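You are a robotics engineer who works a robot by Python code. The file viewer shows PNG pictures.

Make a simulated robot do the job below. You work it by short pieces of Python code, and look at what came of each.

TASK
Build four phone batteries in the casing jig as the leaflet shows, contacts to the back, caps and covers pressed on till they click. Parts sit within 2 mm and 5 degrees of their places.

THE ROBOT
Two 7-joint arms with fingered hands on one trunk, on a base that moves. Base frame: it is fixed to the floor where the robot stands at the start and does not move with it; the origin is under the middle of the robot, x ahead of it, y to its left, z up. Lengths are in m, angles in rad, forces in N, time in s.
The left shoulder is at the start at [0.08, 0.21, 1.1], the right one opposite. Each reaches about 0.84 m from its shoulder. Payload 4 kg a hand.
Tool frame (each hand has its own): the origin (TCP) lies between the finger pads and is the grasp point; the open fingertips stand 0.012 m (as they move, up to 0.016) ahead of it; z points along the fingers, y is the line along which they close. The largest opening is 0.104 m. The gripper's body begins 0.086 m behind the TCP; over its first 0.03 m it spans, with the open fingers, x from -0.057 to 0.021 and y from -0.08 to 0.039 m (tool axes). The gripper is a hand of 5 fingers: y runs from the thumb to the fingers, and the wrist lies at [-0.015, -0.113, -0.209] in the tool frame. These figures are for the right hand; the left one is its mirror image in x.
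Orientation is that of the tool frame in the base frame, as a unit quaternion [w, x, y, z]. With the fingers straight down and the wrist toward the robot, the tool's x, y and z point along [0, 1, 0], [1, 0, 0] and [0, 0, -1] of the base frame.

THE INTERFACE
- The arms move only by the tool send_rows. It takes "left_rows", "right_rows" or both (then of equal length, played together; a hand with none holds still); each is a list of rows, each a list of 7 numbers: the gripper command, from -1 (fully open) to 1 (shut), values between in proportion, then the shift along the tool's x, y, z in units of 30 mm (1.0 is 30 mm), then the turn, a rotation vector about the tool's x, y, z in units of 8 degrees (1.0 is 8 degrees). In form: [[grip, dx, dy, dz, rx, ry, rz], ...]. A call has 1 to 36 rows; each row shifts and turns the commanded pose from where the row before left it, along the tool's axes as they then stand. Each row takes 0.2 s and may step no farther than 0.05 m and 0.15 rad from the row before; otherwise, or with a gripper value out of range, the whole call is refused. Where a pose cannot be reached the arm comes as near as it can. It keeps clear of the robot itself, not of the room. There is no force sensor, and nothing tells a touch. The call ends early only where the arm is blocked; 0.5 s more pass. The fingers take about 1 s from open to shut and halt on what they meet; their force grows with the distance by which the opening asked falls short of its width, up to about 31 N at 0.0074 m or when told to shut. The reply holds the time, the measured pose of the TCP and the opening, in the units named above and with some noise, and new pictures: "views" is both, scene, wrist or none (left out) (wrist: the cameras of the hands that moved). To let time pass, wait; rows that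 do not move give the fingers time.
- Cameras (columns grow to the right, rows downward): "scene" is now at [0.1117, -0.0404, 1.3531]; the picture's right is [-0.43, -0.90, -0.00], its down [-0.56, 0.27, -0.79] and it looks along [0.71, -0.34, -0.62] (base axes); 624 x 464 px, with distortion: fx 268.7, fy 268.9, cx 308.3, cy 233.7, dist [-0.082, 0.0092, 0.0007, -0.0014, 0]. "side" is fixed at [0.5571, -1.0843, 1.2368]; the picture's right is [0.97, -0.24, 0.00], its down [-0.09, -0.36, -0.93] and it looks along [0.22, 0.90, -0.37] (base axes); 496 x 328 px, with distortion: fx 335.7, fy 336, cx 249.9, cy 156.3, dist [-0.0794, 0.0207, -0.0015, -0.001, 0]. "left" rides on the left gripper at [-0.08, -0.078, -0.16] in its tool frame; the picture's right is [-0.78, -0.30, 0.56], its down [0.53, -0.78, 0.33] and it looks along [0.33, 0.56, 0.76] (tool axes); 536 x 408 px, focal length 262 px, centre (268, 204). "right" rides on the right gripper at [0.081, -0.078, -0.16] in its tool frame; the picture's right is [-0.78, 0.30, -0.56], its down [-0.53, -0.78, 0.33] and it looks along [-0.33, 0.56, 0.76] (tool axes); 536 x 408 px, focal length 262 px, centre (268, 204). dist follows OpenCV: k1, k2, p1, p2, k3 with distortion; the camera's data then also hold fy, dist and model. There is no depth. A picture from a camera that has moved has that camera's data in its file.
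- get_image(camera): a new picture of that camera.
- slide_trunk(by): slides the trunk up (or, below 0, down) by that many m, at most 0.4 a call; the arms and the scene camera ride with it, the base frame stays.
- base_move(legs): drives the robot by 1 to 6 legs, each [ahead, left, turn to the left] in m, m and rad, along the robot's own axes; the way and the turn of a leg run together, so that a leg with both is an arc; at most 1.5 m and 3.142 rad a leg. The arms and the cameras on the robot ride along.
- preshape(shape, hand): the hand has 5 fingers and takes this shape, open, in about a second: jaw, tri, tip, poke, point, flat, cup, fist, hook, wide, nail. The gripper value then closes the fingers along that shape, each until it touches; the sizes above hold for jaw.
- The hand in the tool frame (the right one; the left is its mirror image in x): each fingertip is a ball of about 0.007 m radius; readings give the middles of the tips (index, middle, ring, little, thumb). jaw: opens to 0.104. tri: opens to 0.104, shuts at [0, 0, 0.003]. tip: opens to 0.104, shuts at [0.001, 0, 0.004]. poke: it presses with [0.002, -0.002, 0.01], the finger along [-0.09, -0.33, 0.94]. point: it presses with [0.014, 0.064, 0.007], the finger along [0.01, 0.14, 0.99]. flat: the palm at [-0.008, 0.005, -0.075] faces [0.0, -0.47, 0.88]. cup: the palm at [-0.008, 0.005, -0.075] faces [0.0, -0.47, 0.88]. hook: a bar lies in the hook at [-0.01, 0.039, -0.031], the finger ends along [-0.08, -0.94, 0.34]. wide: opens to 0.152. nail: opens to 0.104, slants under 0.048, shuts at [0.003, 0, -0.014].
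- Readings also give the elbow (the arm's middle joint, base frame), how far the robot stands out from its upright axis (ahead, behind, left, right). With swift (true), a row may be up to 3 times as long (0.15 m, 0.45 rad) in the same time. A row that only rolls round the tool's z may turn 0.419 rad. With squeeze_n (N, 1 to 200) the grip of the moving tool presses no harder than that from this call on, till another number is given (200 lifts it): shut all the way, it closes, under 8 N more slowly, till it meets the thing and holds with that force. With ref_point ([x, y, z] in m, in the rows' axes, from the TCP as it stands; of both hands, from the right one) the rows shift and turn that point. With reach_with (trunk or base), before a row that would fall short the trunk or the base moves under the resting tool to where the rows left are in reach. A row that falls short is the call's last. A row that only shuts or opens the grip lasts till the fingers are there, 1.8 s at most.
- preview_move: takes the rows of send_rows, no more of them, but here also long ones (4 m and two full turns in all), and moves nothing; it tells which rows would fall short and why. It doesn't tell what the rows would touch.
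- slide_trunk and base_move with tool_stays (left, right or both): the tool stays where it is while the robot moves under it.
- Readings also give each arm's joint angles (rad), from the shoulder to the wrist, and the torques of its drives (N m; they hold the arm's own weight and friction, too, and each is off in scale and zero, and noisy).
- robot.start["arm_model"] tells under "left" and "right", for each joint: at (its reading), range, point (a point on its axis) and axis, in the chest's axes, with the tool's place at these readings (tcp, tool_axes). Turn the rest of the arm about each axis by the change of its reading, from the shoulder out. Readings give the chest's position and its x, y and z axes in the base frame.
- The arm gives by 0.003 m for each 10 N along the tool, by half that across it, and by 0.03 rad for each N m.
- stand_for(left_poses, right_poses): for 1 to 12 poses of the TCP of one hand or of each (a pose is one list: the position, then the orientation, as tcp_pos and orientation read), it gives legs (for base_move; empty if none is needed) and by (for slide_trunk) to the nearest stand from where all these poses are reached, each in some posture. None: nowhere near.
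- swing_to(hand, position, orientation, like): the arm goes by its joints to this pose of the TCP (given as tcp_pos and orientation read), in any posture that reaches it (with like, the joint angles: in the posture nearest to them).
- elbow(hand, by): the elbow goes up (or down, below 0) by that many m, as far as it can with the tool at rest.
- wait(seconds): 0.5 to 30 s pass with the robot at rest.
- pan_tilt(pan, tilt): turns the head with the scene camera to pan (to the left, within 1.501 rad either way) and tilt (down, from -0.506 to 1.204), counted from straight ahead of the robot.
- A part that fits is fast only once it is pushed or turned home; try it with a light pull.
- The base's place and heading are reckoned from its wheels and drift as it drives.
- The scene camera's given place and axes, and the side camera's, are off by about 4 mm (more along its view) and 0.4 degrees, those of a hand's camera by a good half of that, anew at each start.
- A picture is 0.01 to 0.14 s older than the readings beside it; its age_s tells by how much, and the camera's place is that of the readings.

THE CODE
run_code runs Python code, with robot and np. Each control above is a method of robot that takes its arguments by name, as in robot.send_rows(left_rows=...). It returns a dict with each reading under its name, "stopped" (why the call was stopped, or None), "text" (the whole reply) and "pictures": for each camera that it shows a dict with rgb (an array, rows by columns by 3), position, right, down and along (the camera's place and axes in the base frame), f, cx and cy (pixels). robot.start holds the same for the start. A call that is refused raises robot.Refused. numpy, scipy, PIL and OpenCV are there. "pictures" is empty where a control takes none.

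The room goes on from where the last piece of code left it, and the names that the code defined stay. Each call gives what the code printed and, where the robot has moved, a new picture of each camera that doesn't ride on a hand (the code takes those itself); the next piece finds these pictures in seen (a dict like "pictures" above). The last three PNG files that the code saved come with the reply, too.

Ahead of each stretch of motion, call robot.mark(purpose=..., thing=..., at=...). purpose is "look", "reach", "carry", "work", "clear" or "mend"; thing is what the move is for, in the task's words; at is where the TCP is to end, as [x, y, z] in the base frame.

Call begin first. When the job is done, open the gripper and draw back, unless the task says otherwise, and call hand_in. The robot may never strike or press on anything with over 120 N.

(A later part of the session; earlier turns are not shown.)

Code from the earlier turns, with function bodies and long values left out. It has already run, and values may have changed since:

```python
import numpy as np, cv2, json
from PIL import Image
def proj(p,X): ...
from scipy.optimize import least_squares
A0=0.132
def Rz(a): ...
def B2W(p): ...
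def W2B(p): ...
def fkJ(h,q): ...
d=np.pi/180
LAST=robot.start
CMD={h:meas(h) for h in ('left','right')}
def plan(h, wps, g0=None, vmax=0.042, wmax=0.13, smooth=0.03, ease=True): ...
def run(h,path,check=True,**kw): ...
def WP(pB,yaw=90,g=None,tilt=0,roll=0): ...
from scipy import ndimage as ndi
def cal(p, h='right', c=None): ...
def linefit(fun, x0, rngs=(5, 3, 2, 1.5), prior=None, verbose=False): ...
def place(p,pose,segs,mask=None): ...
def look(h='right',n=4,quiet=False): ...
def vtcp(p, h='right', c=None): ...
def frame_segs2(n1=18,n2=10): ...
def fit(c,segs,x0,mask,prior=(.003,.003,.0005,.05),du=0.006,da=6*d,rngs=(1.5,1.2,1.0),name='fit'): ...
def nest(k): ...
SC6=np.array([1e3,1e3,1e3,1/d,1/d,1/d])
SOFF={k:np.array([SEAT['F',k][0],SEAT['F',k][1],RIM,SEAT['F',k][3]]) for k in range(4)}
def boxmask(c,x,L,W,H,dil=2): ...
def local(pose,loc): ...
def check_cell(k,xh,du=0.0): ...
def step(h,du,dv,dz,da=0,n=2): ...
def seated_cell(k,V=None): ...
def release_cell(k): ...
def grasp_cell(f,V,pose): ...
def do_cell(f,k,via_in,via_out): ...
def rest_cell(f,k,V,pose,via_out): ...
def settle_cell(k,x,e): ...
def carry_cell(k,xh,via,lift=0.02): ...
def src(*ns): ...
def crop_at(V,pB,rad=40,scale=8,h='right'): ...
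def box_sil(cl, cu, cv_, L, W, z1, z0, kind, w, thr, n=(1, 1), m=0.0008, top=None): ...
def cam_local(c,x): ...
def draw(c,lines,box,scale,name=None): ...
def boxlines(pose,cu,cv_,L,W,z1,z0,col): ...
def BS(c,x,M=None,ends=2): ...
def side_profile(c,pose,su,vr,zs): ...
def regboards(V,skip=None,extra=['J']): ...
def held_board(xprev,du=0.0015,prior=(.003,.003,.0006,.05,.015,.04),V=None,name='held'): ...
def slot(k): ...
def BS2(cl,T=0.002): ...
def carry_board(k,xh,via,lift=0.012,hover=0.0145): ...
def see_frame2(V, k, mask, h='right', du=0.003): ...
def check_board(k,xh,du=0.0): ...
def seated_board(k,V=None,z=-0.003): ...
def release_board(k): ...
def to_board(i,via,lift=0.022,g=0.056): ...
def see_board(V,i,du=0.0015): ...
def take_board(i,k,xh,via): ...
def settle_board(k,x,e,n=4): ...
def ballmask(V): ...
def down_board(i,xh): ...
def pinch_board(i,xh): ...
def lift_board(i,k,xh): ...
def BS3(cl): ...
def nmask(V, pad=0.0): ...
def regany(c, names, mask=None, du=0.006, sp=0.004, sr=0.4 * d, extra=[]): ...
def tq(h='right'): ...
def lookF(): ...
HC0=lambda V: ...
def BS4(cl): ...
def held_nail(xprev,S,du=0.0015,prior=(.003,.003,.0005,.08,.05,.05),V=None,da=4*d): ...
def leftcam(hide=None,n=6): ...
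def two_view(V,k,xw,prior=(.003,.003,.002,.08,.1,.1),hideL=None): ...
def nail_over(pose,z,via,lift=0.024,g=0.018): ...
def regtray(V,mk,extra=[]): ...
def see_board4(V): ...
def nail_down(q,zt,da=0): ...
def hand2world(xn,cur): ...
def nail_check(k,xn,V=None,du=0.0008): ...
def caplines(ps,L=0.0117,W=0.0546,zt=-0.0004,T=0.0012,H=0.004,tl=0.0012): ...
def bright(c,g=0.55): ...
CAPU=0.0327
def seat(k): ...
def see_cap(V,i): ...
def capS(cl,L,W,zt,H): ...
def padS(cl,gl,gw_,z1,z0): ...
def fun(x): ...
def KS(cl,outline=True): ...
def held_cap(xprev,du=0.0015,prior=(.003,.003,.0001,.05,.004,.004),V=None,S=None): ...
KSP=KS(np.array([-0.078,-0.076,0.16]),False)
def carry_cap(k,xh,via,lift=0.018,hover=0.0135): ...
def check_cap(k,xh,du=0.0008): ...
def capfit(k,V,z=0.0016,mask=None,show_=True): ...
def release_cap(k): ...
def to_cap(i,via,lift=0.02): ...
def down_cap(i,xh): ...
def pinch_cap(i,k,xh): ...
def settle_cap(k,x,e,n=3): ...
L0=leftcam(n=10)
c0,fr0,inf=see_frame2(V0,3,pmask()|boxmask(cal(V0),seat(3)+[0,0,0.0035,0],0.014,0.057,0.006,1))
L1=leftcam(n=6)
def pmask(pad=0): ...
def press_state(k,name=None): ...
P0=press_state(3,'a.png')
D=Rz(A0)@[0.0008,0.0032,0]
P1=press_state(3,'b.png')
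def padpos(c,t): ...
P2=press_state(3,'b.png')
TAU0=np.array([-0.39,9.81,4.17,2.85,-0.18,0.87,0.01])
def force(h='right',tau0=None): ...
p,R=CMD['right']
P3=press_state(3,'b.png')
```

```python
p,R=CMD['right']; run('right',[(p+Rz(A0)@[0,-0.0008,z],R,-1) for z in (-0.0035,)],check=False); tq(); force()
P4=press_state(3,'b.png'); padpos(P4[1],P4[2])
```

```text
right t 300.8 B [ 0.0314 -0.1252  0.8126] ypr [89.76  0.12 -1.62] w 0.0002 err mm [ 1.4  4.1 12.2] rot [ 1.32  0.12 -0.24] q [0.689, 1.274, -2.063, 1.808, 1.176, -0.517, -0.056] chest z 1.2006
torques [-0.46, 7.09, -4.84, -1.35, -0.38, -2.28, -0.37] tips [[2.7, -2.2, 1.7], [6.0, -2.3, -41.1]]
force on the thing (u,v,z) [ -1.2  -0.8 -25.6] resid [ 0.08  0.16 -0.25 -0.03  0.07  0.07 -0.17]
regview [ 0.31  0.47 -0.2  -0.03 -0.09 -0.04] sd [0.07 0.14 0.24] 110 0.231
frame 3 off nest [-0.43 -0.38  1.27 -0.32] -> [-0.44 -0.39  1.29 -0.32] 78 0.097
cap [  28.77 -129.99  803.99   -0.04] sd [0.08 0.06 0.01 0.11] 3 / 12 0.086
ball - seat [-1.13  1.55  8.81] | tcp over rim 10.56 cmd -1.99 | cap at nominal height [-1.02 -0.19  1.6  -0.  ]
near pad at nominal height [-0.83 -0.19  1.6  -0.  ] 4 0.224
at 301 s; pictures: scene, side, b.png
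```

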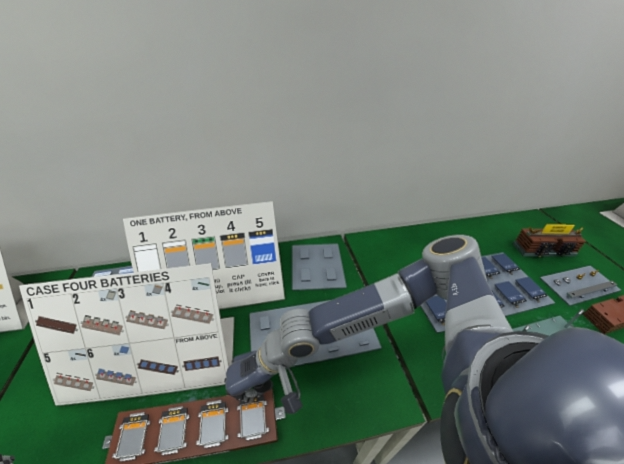

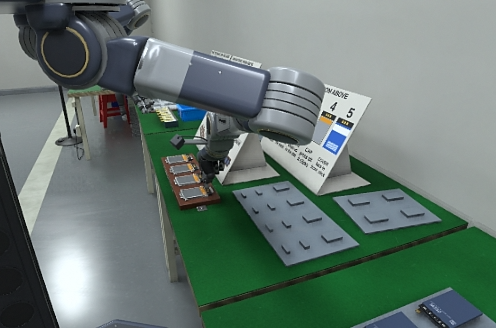

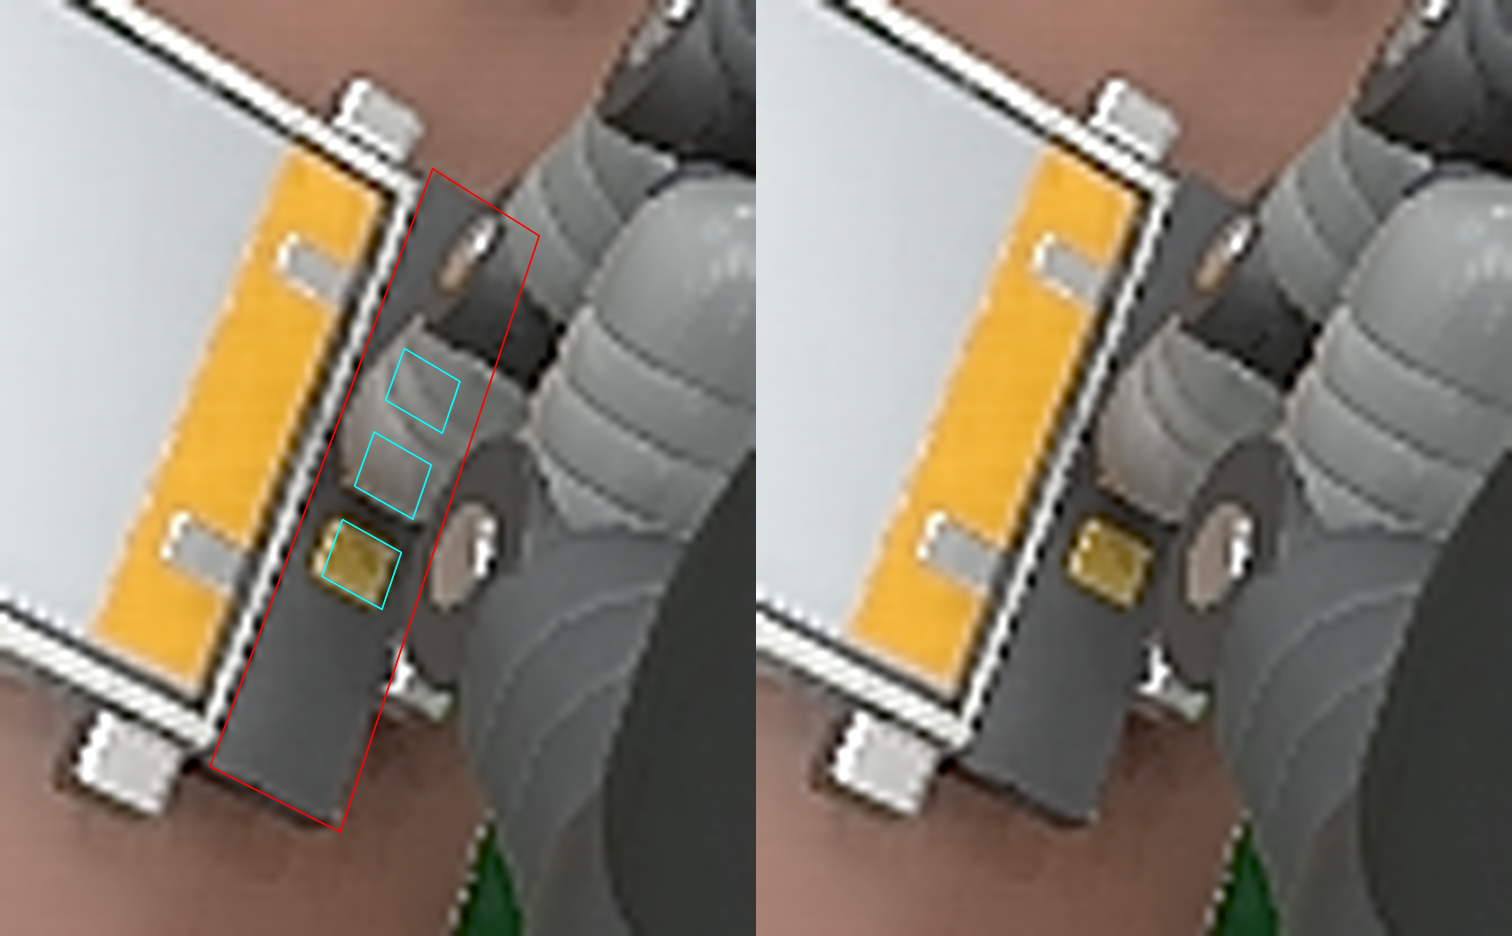

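```python
def to_press(pB,thing,lift=0.024,over=0.0165):
    robot.mark(purpose='reach',thing=thing,at=B2W(pB+[0.003,0.001,0.012]).tolist())
    p,R=CMD['right']; up=p+[0,0,lift]; t=WP(pB+[0.001,0.0004,over],90,roll=-0.3)
    path=[(p+[0,0,0.5*lift],R,-1),(up,R,-1)]; CM=CMD['right']; CMD['right']=(up,R)
    path+=plan('right',[(0.25*up+0.75*t[0]+[0,0,0.006],t[1]),t],smooth=0.01,vmax=0.036); CMD['right']=CM
    run('right',path); tq()
to_press(seat(2)[:3],'cap 3, to press it')
TAU0=np.array(LAST['right_joint torques'])
Q0=press_state(2,'a.png'); padpos(Q0[1],Q0[2])
c=Q0[1]; L2=leftcam(n=8)
def capchk(k,c,L,mask,name=None):
    S=frame_segs2(); p0=nest(k)+SOFF[k]; mk=mask|boxmask(c,seat(k)+[0,0,0.0035,0],0.014,0.057,0.006,1)
    fr,info=linefit(lambda x:place(c,x,S,mk),p0,rngs=(1.2,0.9),prior=np.array([.0003,.0003,.00003,.3*d])); t=local(fr,[CAPU,0,0])
    x,i=linefit(lambda x:place(c,x,KSP,mask),t+[0,0,0.0016,0],rngs=(1.5,1.0,0.9),prior=np.array([.003,.003,.00002,.02]))
    v=W2B(c['position'])-t[:3]
    print('cap',k+1,'frame',((fr-nest(k))*SC6[:4]).round(2),info['n'],'pads at nominal',((x-t)*SC6[:4]).round(2),i['n'],'view slope',(v[:2]/v[2]).round(2)); return x-t,v[:2]/v[2]
for k in range(4): capchk(k,c0,L0,pmask())
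for k in range(4): capchk(k,c,L2,pmask())
u=proj(L2,B2W(seat(3)[:3]))[0].astype(int); box=(u[0]-30,u[1]-34,u[0]+30,u[1]+26)
Image.fromarray(np.hstack([draw(bright(L2,0.65),[],box,12),draw(bright(L0,0.65),[],box,12)])).save('b.png')
Image.fromarray(draw(bright(c,0.7),[],(100,90,380,408),4)).save('c.png')
```

```text
right t 302.4 B [ 0.0336 -0.041   0.8187] ypr [89.76  0.08 -0.46] w 0.0002 err mm [ 3.1  2.9 -0.2] rot [ 0.16  0.08 -0.24] q [0.384, 1.253, -1.922, 1.641, 1.143, -0.607, 0.106] chest z 1.1997
torques [0.1, 10.23, 4.2, 2.57, -0.27, 1.0, -0.02] tips [[2.8, -1.0, 3.4], [6.0, -2.3, -41.1]]
regview [0.56 0.81 0.32 0.02 0.06 0.  ] sd [0.04 0.06 0.11] 101 0.209
frame 2 off nest [-0.37  0.27  1.28 -0.11] -> [-0.38  0.26  1.29 -0.11] 75 0.098
cap [ 29.05 -43.72 803.99   0.18] sd [0.06 0.07 0.02 0.13] 6 / 12 0.115
ball - seat [ 0.77  0.7  12.64] | tcp over rim 16.04 cmd 16.51 | cap at nominal height [-0.39  0.24  1.6   0.01]
near pad at nominal height [-0.26  0.24  1.6   0.  ] 4 0.236
regany [ 0.11 -0.3  -0.08 -0.02 -0.02 -0.02] sd [0.16 0.17 0.15 0.03 0.03 0.04] 128 0.099
cap 1 frame [ 0.05 -0.51  1.3  -0.04] 76 pads at nominal [-0.    1.04  1.6   0.  ] 6 view slope [-0.4  -1.75]
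cap 2 frame [ 0.37 -0.33  1.3   0.04] 72 pads at nominal [0.38 1.03 1.6  0.01] 12 view slope [-0.4 -1.3]
cap 3 frame [-0.39  0.1   1.31 -0.07] 78 pads at nominal [-0.19  0.68  1.6  -0.25] 12 view slope [-0.4  -0.85]
cap 4 frame [-0.35 -0.12  1.29 -0.26] 78 pads at nominal [-0.29  0.34  1.6   0.32] 10 view slope [-0.4  -0.39]
cap 1 frame [-0.04 -0.47  1.29 -0.02] 75 pads at nominal [0.01 1.04 1.6  0.53] 12 view slope [-0.42 -1.4 ]
cap 2 frame [ 0.33 -0.19  1.3  -0.02] 75 pads at nominal [0.37 0.89 1.6  0.14] 12 view slope [-0.43 -0.92]
cap 3 frame [-0.37  0.27  1.28 -0.11] 77 pads at nominal [-0.33  0.24  1.6   0.23] 5 view slope [-0.42 -0.43]
cap 4 frame [-0.17  0.32  1.3  -0.04] 50 pads at nominal [-0.21 -0.04  1.6  -0.06] 9 view slope [-0.43  0.06]
at 302 s; pictures: scene, side, a.png, b.png, c.png
```

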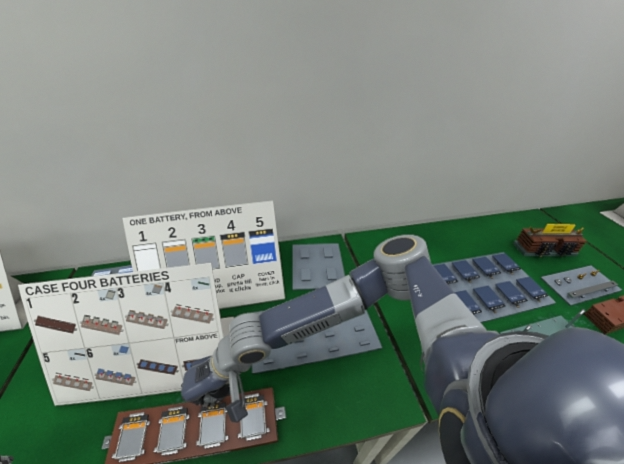

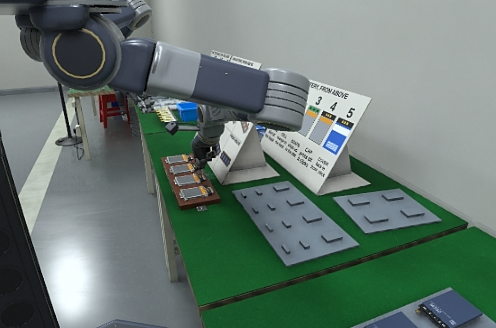

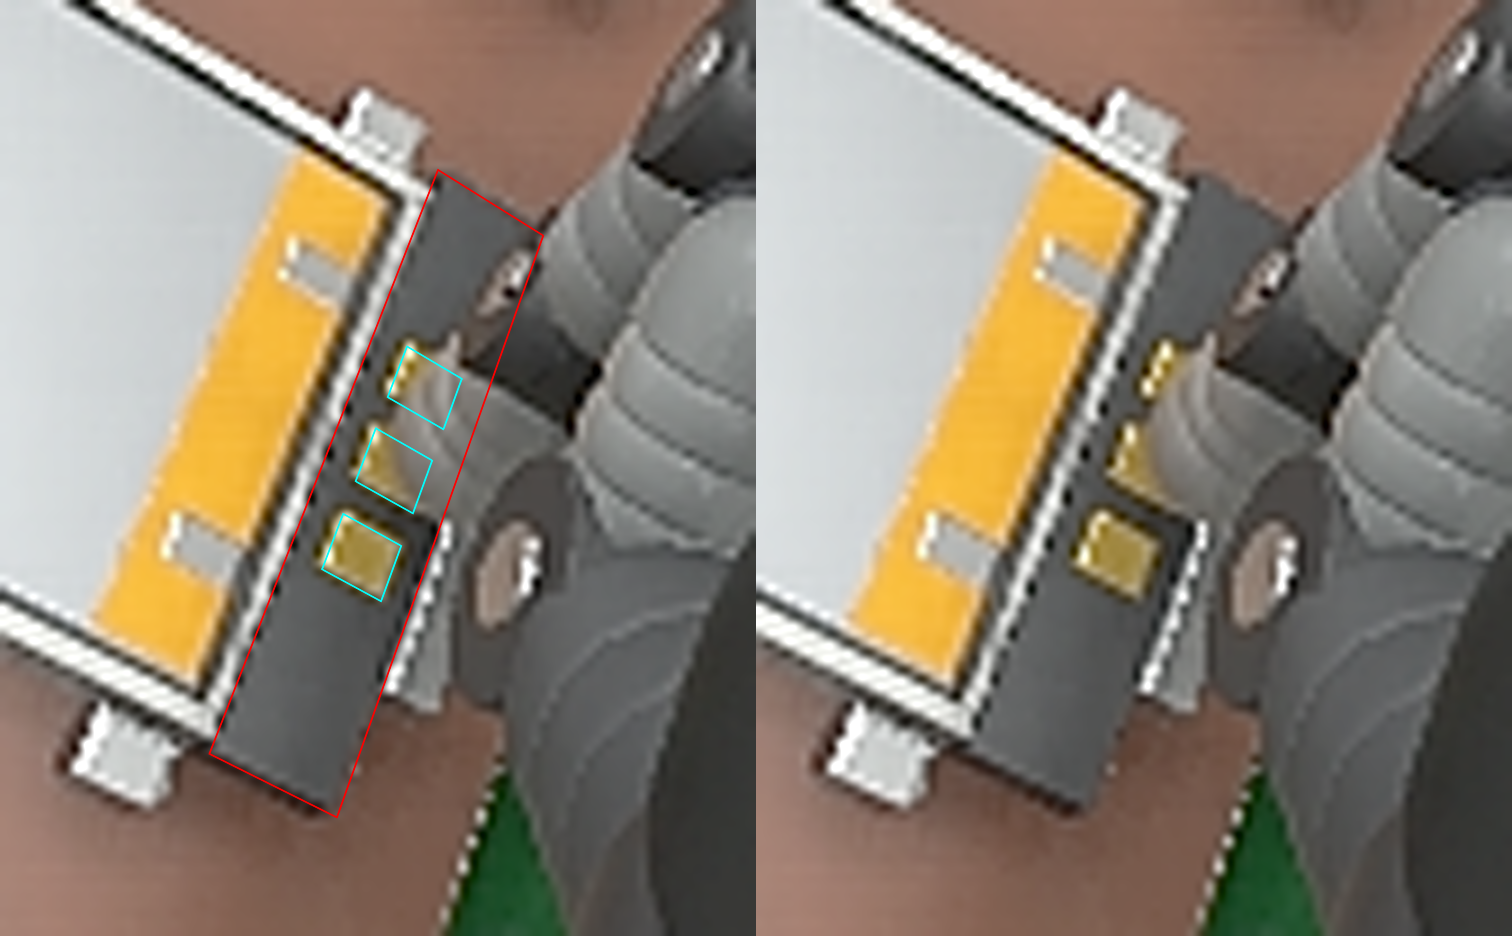

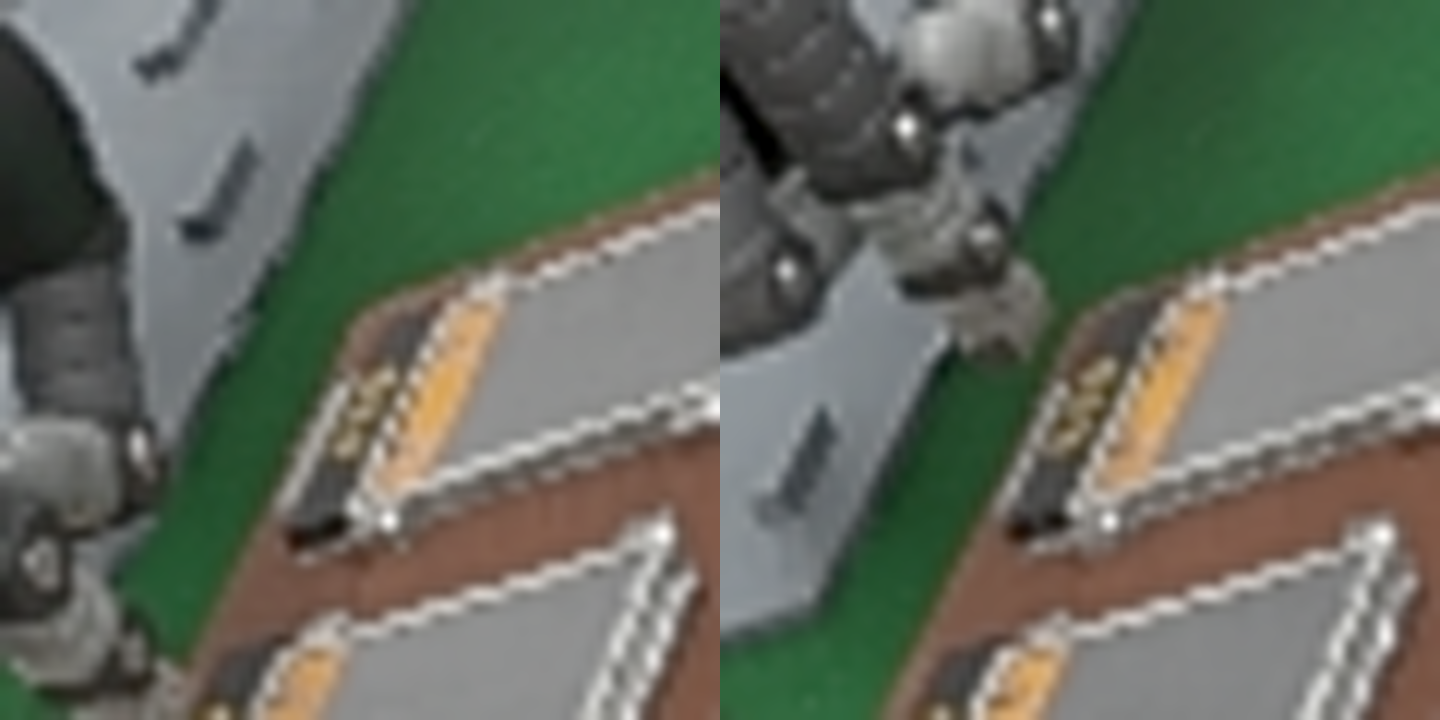

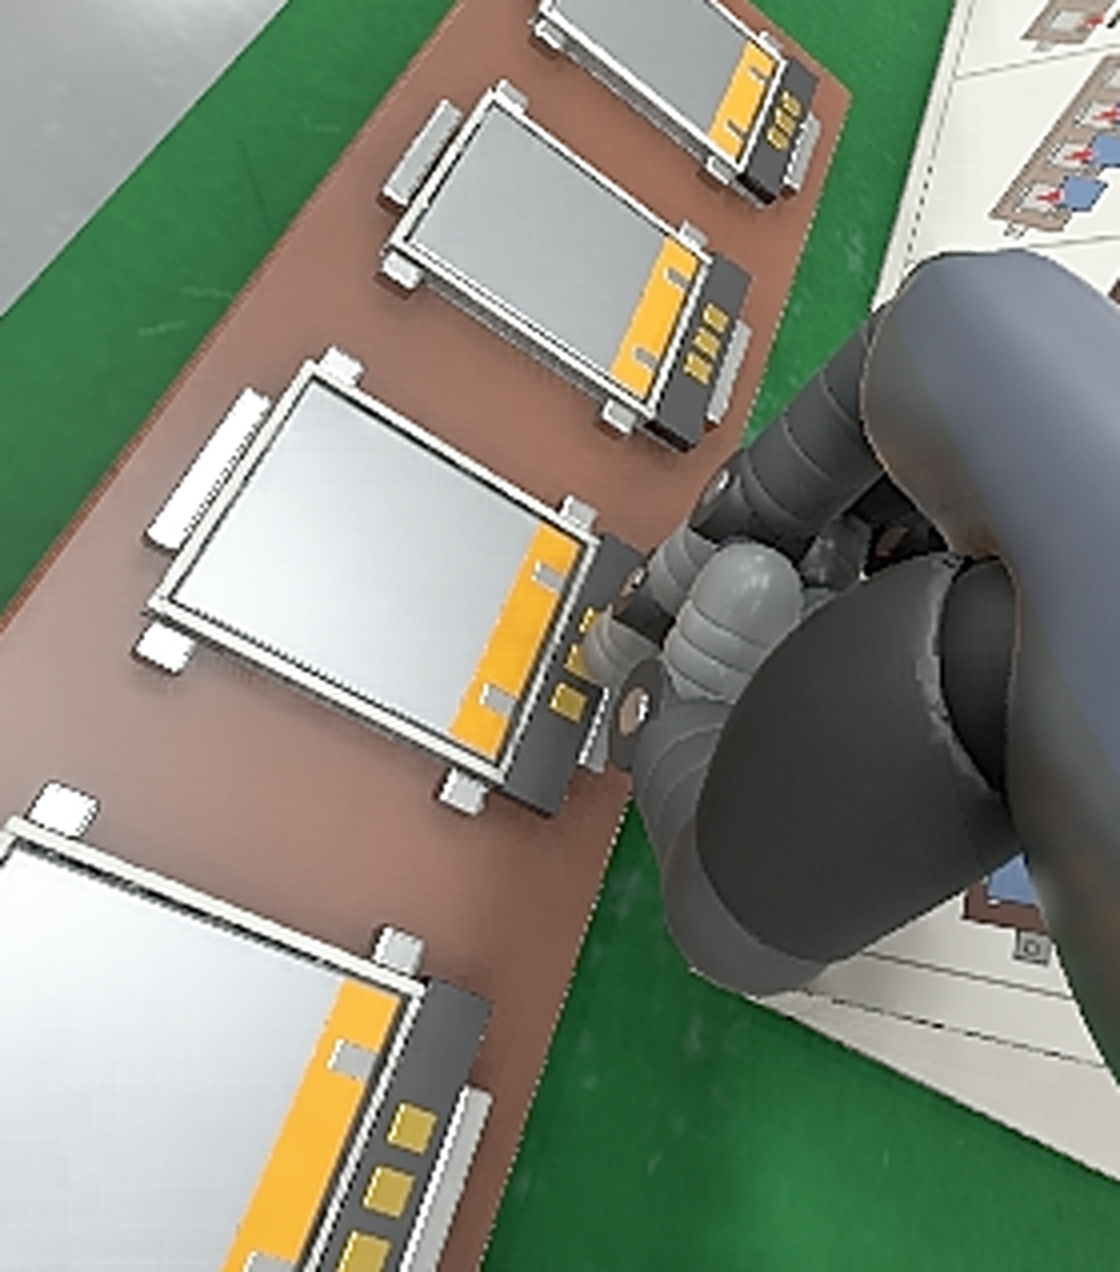

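```python
def lkshift(A,B,m,ch=None):
    a=A['rgb'].astype(float); b=B['rgb'].astype(float)
    if ch is not None: a=(a@np.array(ch))[...,None]; b=(b@np.array(ch))[...,None]
    a=ndi.gaussian_filter(a,(0.6,0.6,0)); b=ndi.gaussian_filter(b,(0.6,0.6,0)); ys,xs=np.nonzero(m)
    def res(x):
        r=[ndi.map_coordinates(b[...,j],[ys+x[1],xs+x[0]],order=3,mode='nearest',prefilter=True)*x[2]+x[3]-a[ys,xs,j] for j in range(a.shape[2])]
        return np.concatenate(r)
    y0,y1,x0,x1=max(ys.min()-6,0),ys.max()+7,max(xs.min()-6,0),xs.max()+7; a=a[y0:y1,x0:x1]; b=b[y0:y1,x0:x1]; ys=ys-y0; xs=xs-x0
    s=least_squares(res,[0,0,1,0],loss='soft_l1',f_scale=5); return s.x[:2]
def leftdrop(k,A,B):
    t=seat(k)+[0,0,0.002,0]; m=boxmask(A,t+[0.0005,0,0,0],0.007,0.026,0.0001,0)
    s=lkshift(A,B,m,(1.0,0.3,-1.3))
    f=nest(k)+SOFF[k]; mf=boxmask(A,local(f,[-0.010,0,0]),0.06,0.058,0.001,1); sf=lkshift(A,B,mf)
    P=t[:3]; J=np.array([(proj(A,B2W(P+e*1e-3))[0]-proj(A,B2W(P))[0]) for e in np.eye(3)]).T
    dz=np.linalg.lstsq(J[:,[0,2]],s-sf,rcond=None)[0]; dz1=(J[:,2]@(s-sf))/(J[:,2]@J[:,2])
    print('cap',k+1,'px',s.round(2),'frame px',sf.round(2),'as drop only',round(dz1,2),'mm; (du,dz)',dz.round(2),'J',J.round(2).tolist())
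for k in (3,1,0): leftdrop(k,L0,L2)
leftdrop(3,L0,L1)
```

```text
cap 4 px [-0.03  0.38] frame px [-0.08  0.08] as drop only -0.63 mm; (du,dz) [ 0.25 -0.67] J [[-0.43, -0.16, -0.23], [0.16, 0.33, -0.4]]
cap 2 px [ 0.05 -0.03] frame px [ 0.04 -0.04] as drop only -0.02 mm; (du,dz) [ 0.01 -0.03] J [[-0.44, -0.21, -0.3], [0.08, 0.43, -0.38]]
cap 1 px [ 0.11 -0.12] frame px [-0.01 -0.06] as drop only -0.1 mm; (du,dz) [-0.38  0.13] J [[-0.45, -0.24, -0.35], [0.01, 0.5, -0.36]]
cap 4 px [0.03 0.21] frame px [ 0.01 -0.02] as drop only -0.47 mm; (du,dz) [ 0.23 -0.51] J [[-0.43, -0.16, -0.23], [0.16, 0.33, -0.4]]
at 302 s; pictures: none, as the robot has not moved
```

```python
def press(k,Q,thing,depth=-0.002,back=True):
    V,c,t,tip,x=Q; e=tip-t[:3]
    robot.mark(purpose='work',thing=thing,at=B2W(t[:3]+[0.003,0.001,0.0105]).tolist())
    p,R=CMD['right']; D=Rz(A0)@[-0.6*e[0],-0.6*(e[1]+0.0003),0]; z0=p[2]; zc=t[2]+0.0125; ze=t[2]+depth
    path=[(np.r_[(p+D)[:2],zc],R,-1)]+[(np.r_[(p+D+Rz(A0)@[0,-0.002*s,0])[:2],zc+(ze-zc)*s],R,-1) for s in (0.3,0.6,0.85,1.0)]
    run('right',path,check=False); tq(); f=force(); return p+D,R
pH,RH=press(2,Q0,'press cap 3 till it clicks')
Q1=press_state(2,'a.png'); padpos(Q1[1],Q1[2])
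robot.mark(purpose='clear',thing='cap 3',at=pH.tolist())
p,R=CMD['right']; run('right',[(p+(pH-p)*s,RH,-1) for s in (0.35,0.7,1.0)],check=False); tq()
Q2=press_state(2,'b.png'); padpos(Q2[1],Q2[2])
```

```text
right t 303.7 B [ 0.0323 -0.041   0.8125] ypr [89.88  0.12 -1.62] w 0.0002 err mm [ 2.2  5.5 12.1] rot [ 1.32  0.12 -0.12] q [0.396, 1.227, -1.932, 1.63, 1.129, -0.578, 0.089] chest z 1.1991
torques [-0.35, 5.58, -5.75, -0.77, -0.09, -2.7, -0.34] tips [[3.0, -2.4, 1.9], [6.4, -3.1, -40.9]]
force on the thing (u,v,z) [ -2.   -3.8 -24.3] resid [-0.58  0.38  0.06 -0.13  0.04 -0.06 -0.12]
regview [ 0.23  0.34  0.02  0.    0.01 -0.  ] sd [0.04 0.06 0.13] 98 0.229
frame 2 off nest [-0.5   0.11  1.27 -0.19] -> [-0.5   0.11  1.29 -0.19] 76 0.107
cap [ 28.85 -44.41 803.99   0.09] sd [0.39 0.11 0.03 0.22] 4 / 12 0.195
ball - seat [0.08 0.39 8.5 ] | tcp over rim 10.46 cmd -2.0 | cap at nominal height [-0.46 -0.24  1.6  -0.  ]
near pad at nominal height [-0.46 -0.24  1.6  -0.  ] 4 0.196
right t 304.8 B [ 0.0323 -0.0433  0.8195] ypr [89.76  0.08 -0.58] w 0.0002 err mm [2.2 1.1 0.6] rot [ 0.28  0.08 -0.24] q [0.396, 1.246, -1.918, 1.653, 1.136, -0.614, 0.103] chest z 1.1999
torques [-0.81, 11.22, 4.73, 2.13, -0.08, 0.79, -0.01] tips [[1.8, 2.4, 3.7], [6.2, -3.3, -41.5]]
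regview [ 0.05  1.2  -0.3  -0.    0.06 -0.  ] sd [0.04 0.05 0.1 ] 99 0.199
frame 2 off nest [-0.54  0.39  1.28 -0.01] -> [-0.55  0.39  1.29 -0.01] 79 0.101
cap [ 28.78 -43.83 803.99   0.28] sd [0.13 0.15 0.03 0.22] 5 / 12 0.199
ball - seat [ 1.07  1.43 13.32] | tcp over rim 16.99 cmd 16.51 | cap at nominal height [-0.48 -0.05  1.6   0.01]
near pad at nominal height [-0.39 -0.07  1.6  -0.  ] 4 0.27
at 305 s; pictures: scene, side, a.png, b.png
```

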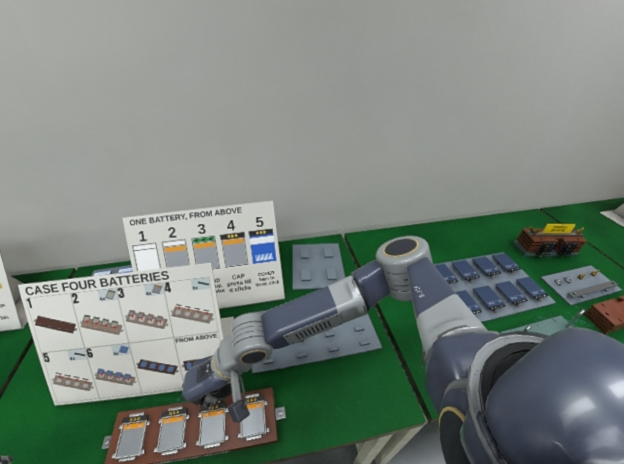

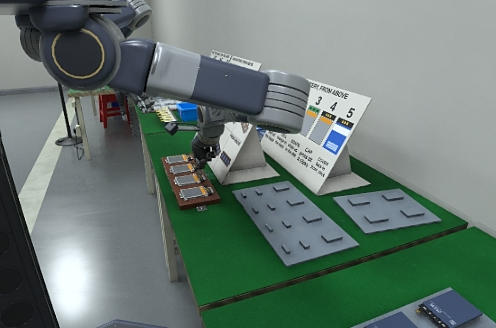

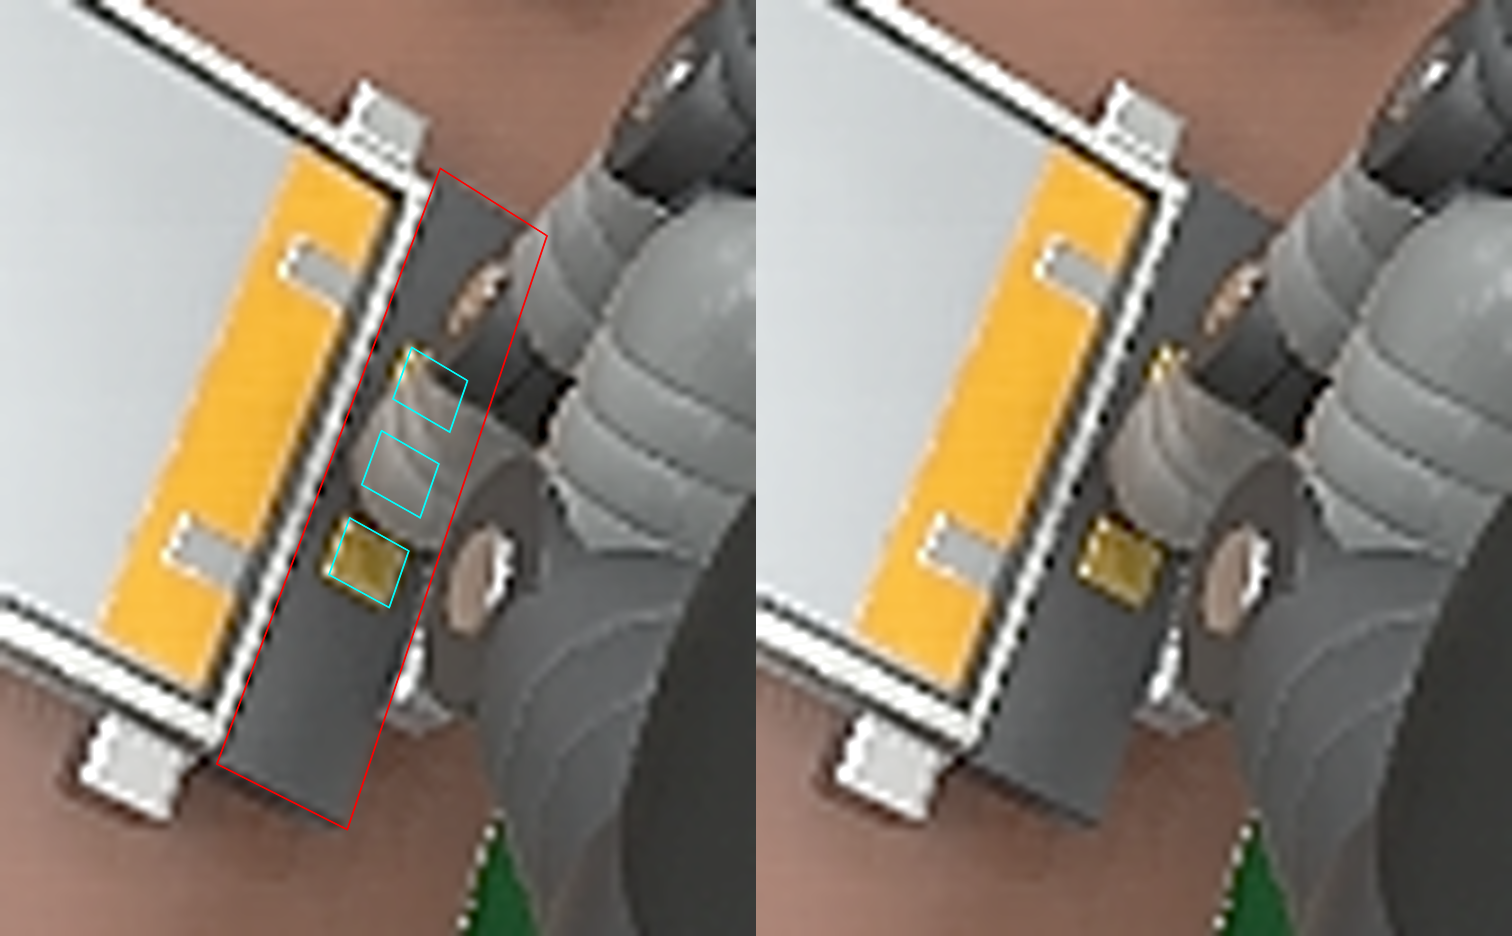

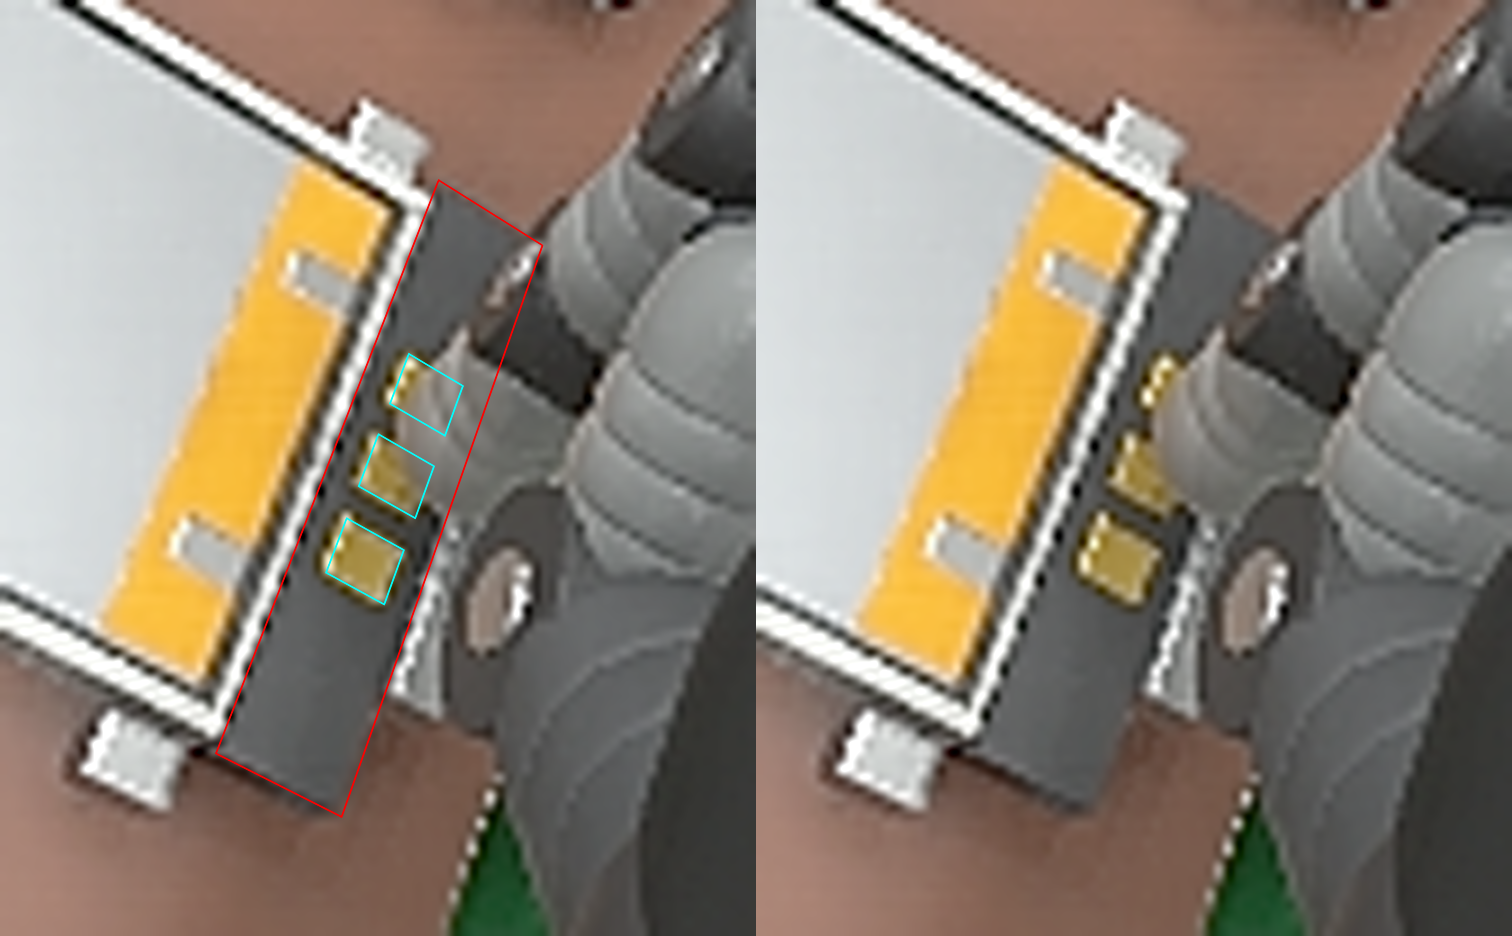

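```python
def prof(c,t,axis,rng,other,z=0.0,ch=(1/3,1/3,1/3)):
    # mean profile from raw pixels, put on the plane z over the rim
    ys,xs=np.mgrid[0:408,0:536]; u=proj(c,B2W(t[:3]))[0]; m=(abs(xs-u[0])<90)&(abs(ys-u[1])<90); xs=xs[m]; ys=ys[m]
    D=c['along'][None]+((xs-c['cx'])/c['f'])[:,None]*c['right']+((ys-c['cy'])/c['f'])[:,None]*c['down']
    P=c['position']+D*((t[2]+z-c['position'][2])/D[:,2])[:,None]; L=(W2B(P)-t[:3])@Rz(t[3])
    a=L[:,axis]; b=L[:,1-axis]; s=(a>rng[0])&(a<rng[1])&sum([(b>o[0])&(b<o[1]) for o in other]).astype(bool)
    return a[s]*1e3,c['rgb'][ys[s],xs[s]].astype(float)@np.array(ch)
def plotprof(items,name,xr,H=420,W=1400):
    im=np.full((H*len(items),W,3),255,np.uint8)
    for j,grp in enumerate(items):
        for x in np.arange(np.ceil(xr[0]),xr[1]): 
            X=int((x-xr[0])/(xr[1]-xr[0])*W); cv2.line(im,(X,j*H),(X,j*H+H),(220,220,220),1); cv2.putText(im,'%d'%x,(X+2,j*H+H-4),0,0.5,(0,0,0),1)
        for n,((a,v),col,lab) in enumerate(grp):
            g=np.arange(xr[0],xr[1],0.05); w=np.exp(-0.5*((g[:,None]-a[None])/0.09)**2); y=(w@v)/(w.sum(1)+1e-9)
            cv2.polylines(im,[np.c_[(g-xr[0])/(xr[1]-xr[0])*W,j*H+H-20-y/255*(H-30)].astype(np.int32)],False,col,2); cv2.putText(im,lab,(W-260,j*H+20+20*n),0,0.6,col,2)
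    Image.fromarray(im).save(name)
def tfr(k,c,mask):
    S=frame_segs2(); p0=nest(k)+SOFF[k]; mk=mask|boxmask(c,seat(k)+[0,0,0.0035,0],0.014,0.057,0.006,1)
    fr,info=linefit(lambda x:place(c,x,S,mk),p0,rngs=(1.2,0.9),prior=np.array([.0003,.0003,.00003,.3*d])); return local(fr,[CAPU,0,0])
cols=[(255,0,0),(0,160,0),(0,0,255),(200,0,200),(0,180,180),(0,0,0)]; oth=[(-0.022,-0.006),(0.010,0.022)]
t4=tfr(3,Q2[1],pmask())
g1=[(prof(q[1],q[2],0,(-0.012,-0.001),oth),cols[i],l) for i,(q,l) in enumerate([(Q0,'cap3 before'),(Q1,'pressed'),(Q2,'after')])]
g2=[(prof(q[1],q[2],0,(-0.012,-0.001),oth),cols[i],l) for i,(q,l) in enumerate([(P0,'cap4 before'),(P1,'9N'),(P2,'17N'),(P3,'27N'),(P4,'36N')])]+[(prof(Q2[1],t4,0,(-0.012,-0.001),oth),cols[5],'after')]
plotprof([g1,g2],'a.png',(-11,-2))
oth=[(-0.004,0.004)]
g1=[(prof(q[1],q[2],1,(-0.034,-0.02),oth),cols[i],l) for i,(q,l) in enumerate([(Q0,'cap3 before'),(Q1,'pressed'),(Q2,'after')])]
g2=[(prof(q[1],q[2],1,(-0.034,-0.02),oth),cols[i],l) for i,(q,l) in enumerate([(P0,'cap4 before'),(P1,'9N'),(P2,'17N'),(P3,'27N'),(P4,'36N')])]
plotprof([g1,g2],'b.png',(-32,-23))
```

```text
at 305 s; pictures: a.png, b.png
```

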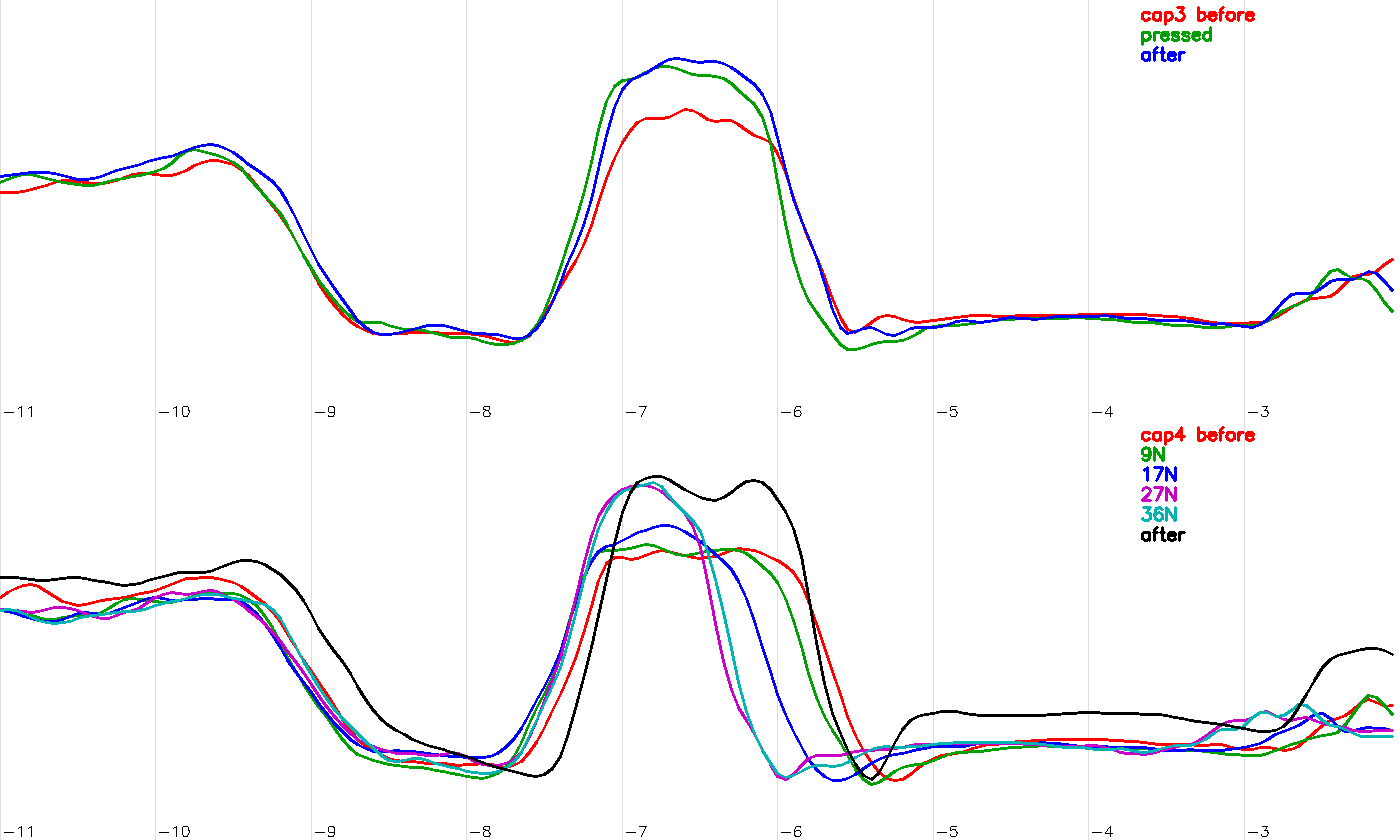

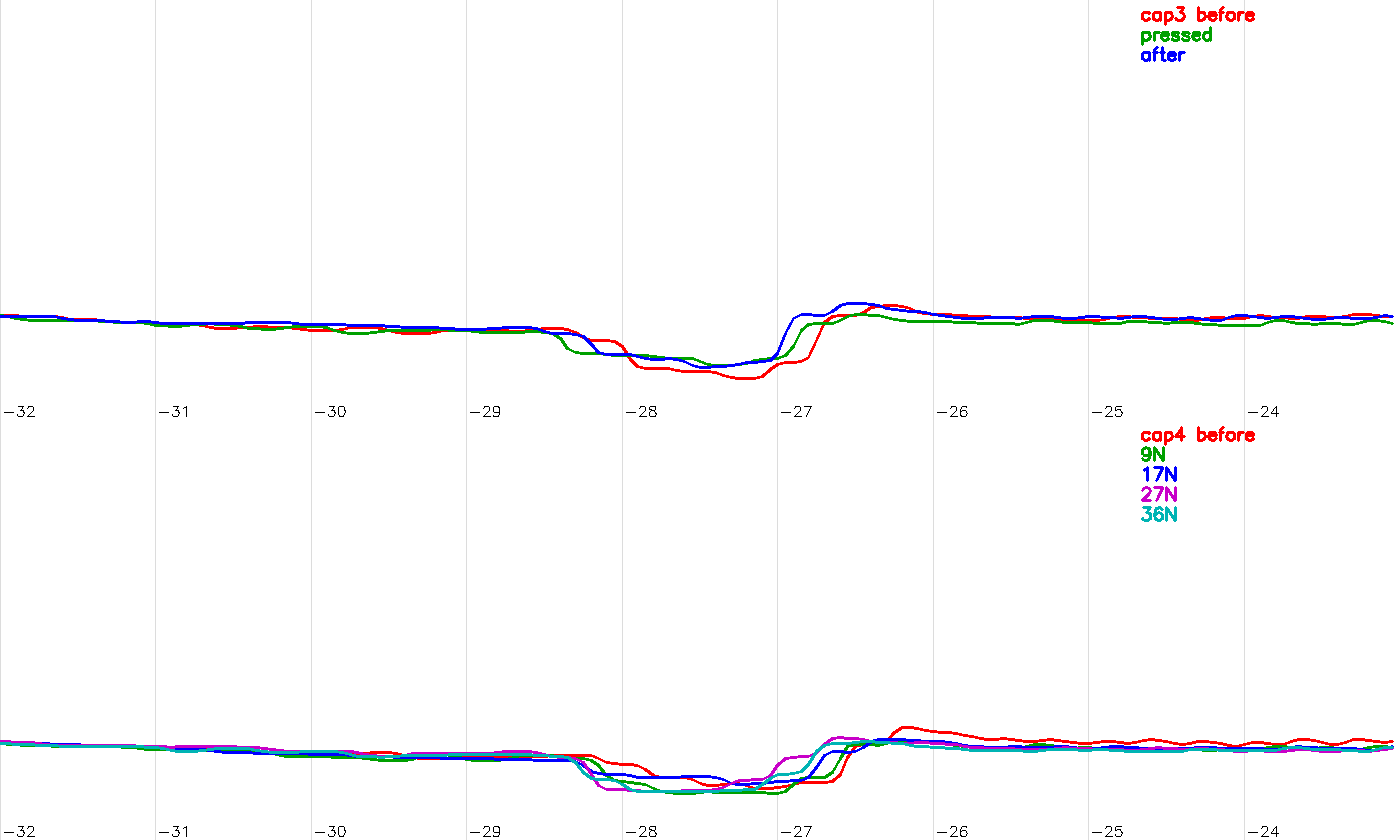

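```python
def hop(pB,thing,over=0.0165,h='right'):
    robot.mark(purpose='reach',thing=thing,at=B2W(pB+[0.003,0.001,0.012]).tolist())
    p,R=CMD[h]; t=WP(pB+[0.0002,-0.001,over],90,roll=-0.3)
    run(h,plan(h,[(0.8*p+0.2*t[0]+[0,0,0.008],R),(0.2*p+0.8*t[0]+[0,0,0.008],t[1]),t],smooth=0.008,vmax=0.038)); tq()
def do_cap(k):
    global TAU0
    hop(seat(k)[:3],'cap %d, to press it'%(k+1)); TAU0=np.array(LAST['right_joint torques'])
    A=press_state(k); padpos(A[1],A[2]); e=A[3]-A[2][:3]; assert abs(e[0])<0.003 and abs(e[1])<0.005 and e[2]>0.0105
    pH,RH=press(k,A,'press cap %d till it clicks'%(k+1),depth=-0.0025)
    robot.mark(purpose='clear',thing='cap %d'%(k+1),at=pH.tolist())
    p,R=CMD['right']; run('right',[(p+(pH-p)*s,RH,-1) for s in (0.35,0.7,1.0)],check=False)
    B=press_state(k,'b.png'); padpos(B[1],B[2]); oth=[(-0.022,-0.006),(0.010,0.022)]
    plotprof([[(prof(q[1],q[2],0,(-0.012,-0.001),oth),cols[i],l) for i,(q,l) in enumerate([(A,'before'),(B,'after'),(Q2,'cap3 after')])]],'a.png',(-11,-2))
    return A,B
C2=do_cap(1)
```

```text
right t 306.1 B [0.032  0.0405 0.8194] ypr [89.76  0.2  -0.47] w 0.0002 err mm [2.2 0.5 0.5] rot [ 0.17  0.2  -0.24] q [0.098, 1.25, -1.819, 1.4, 1.206, -0.63, 0.124] chest z 1.1988
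torques [-0.29, 11.95, 4.66, 1.48, -0.25, 0.99, -0.08] tips [[2.4, 0.6, 2.7], [6.2, -3.3, -41.5]]
regview [-0.09  0.64 -0.48 -0.07  0.03  0.01] sd [0.05 0.06 0.15] 72 0.234
frame 1 off nest [ 0.29  0.02  1.28 -0.07] -> [ 0.28  0.01  1.29 -0.07] 75 0.138
cap [ 29.82  41.11 803.99   0.27] sd [0.24 0.19 0.03 0.29] 3 / 12 0.248
ball - seat [-0.3   0.03 14.56] | tcp over rim 17.25 cmd 16.51 | cap at nominal height [0.15 0.25 1.6  0.06]
near pad at nominal height [0.48 0.32 1.6  0.  ] 4 0.252
right t 307.6 B [0.0316 0.0443 0.813 ] ypr [89.88  0.23 -1.74] w 0.0002 err mm [ 1.7  6.5 13.1] rot [ 1.44  0.23 -0.12] q [0.099, 1.222, -1.819, 1.379, 1.196, -0.599, 0.106] chest z 1.1988
torques [1.12, 5.58, -5.54, -0.94, -0.43, -3.22, -0.45] tips [[3.1, -2.1, 2.1], [6.2, -3.3, -41.5]]
force on the thing (u,v,z) [ -0.4  -8.6 -20.3] resid [-0.4   0.36 -0.32  0.39 -0.15 -0.02 -0.09]
right t 308.7 B [0.0324 0.0413 0.8195] ypr [89.88  0.08 -0.58] w 0.0002 err mm [2.5 1.6 0.6] rot [ 0.28  0.08 -0.12] q [0.099, 1.237, -1.808, 1.396, 1.197, -0.635, 0.117] chest z 1.1982
regview [ 0.06  0.67  0.4   0.04  0.04 -0.02] sd [0.04 0.06 0.12] 72 0.2
frame 1 off nest [ 0.47 -0.37  1.28 -0.08] -> [ 0.47 -0.38  1.29 -0.08] 76 0.136
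cap [ 29.43  40.25 803.99   0.27] sd [0.16 0.15 0.03 0.24] 4 / 12 0.198
ball - seat [ 0.77  1.51 12.83] | tcp over rim 16.11 cmd 16.51 | cap at nominal height [-0.42 -0.22  1.6   0.07]
near pad at nominal height [-0.23 -0.13  1.6   0.  ] 4 0.265
at 309 s; pictures: scene, side, b.png, a.png
```

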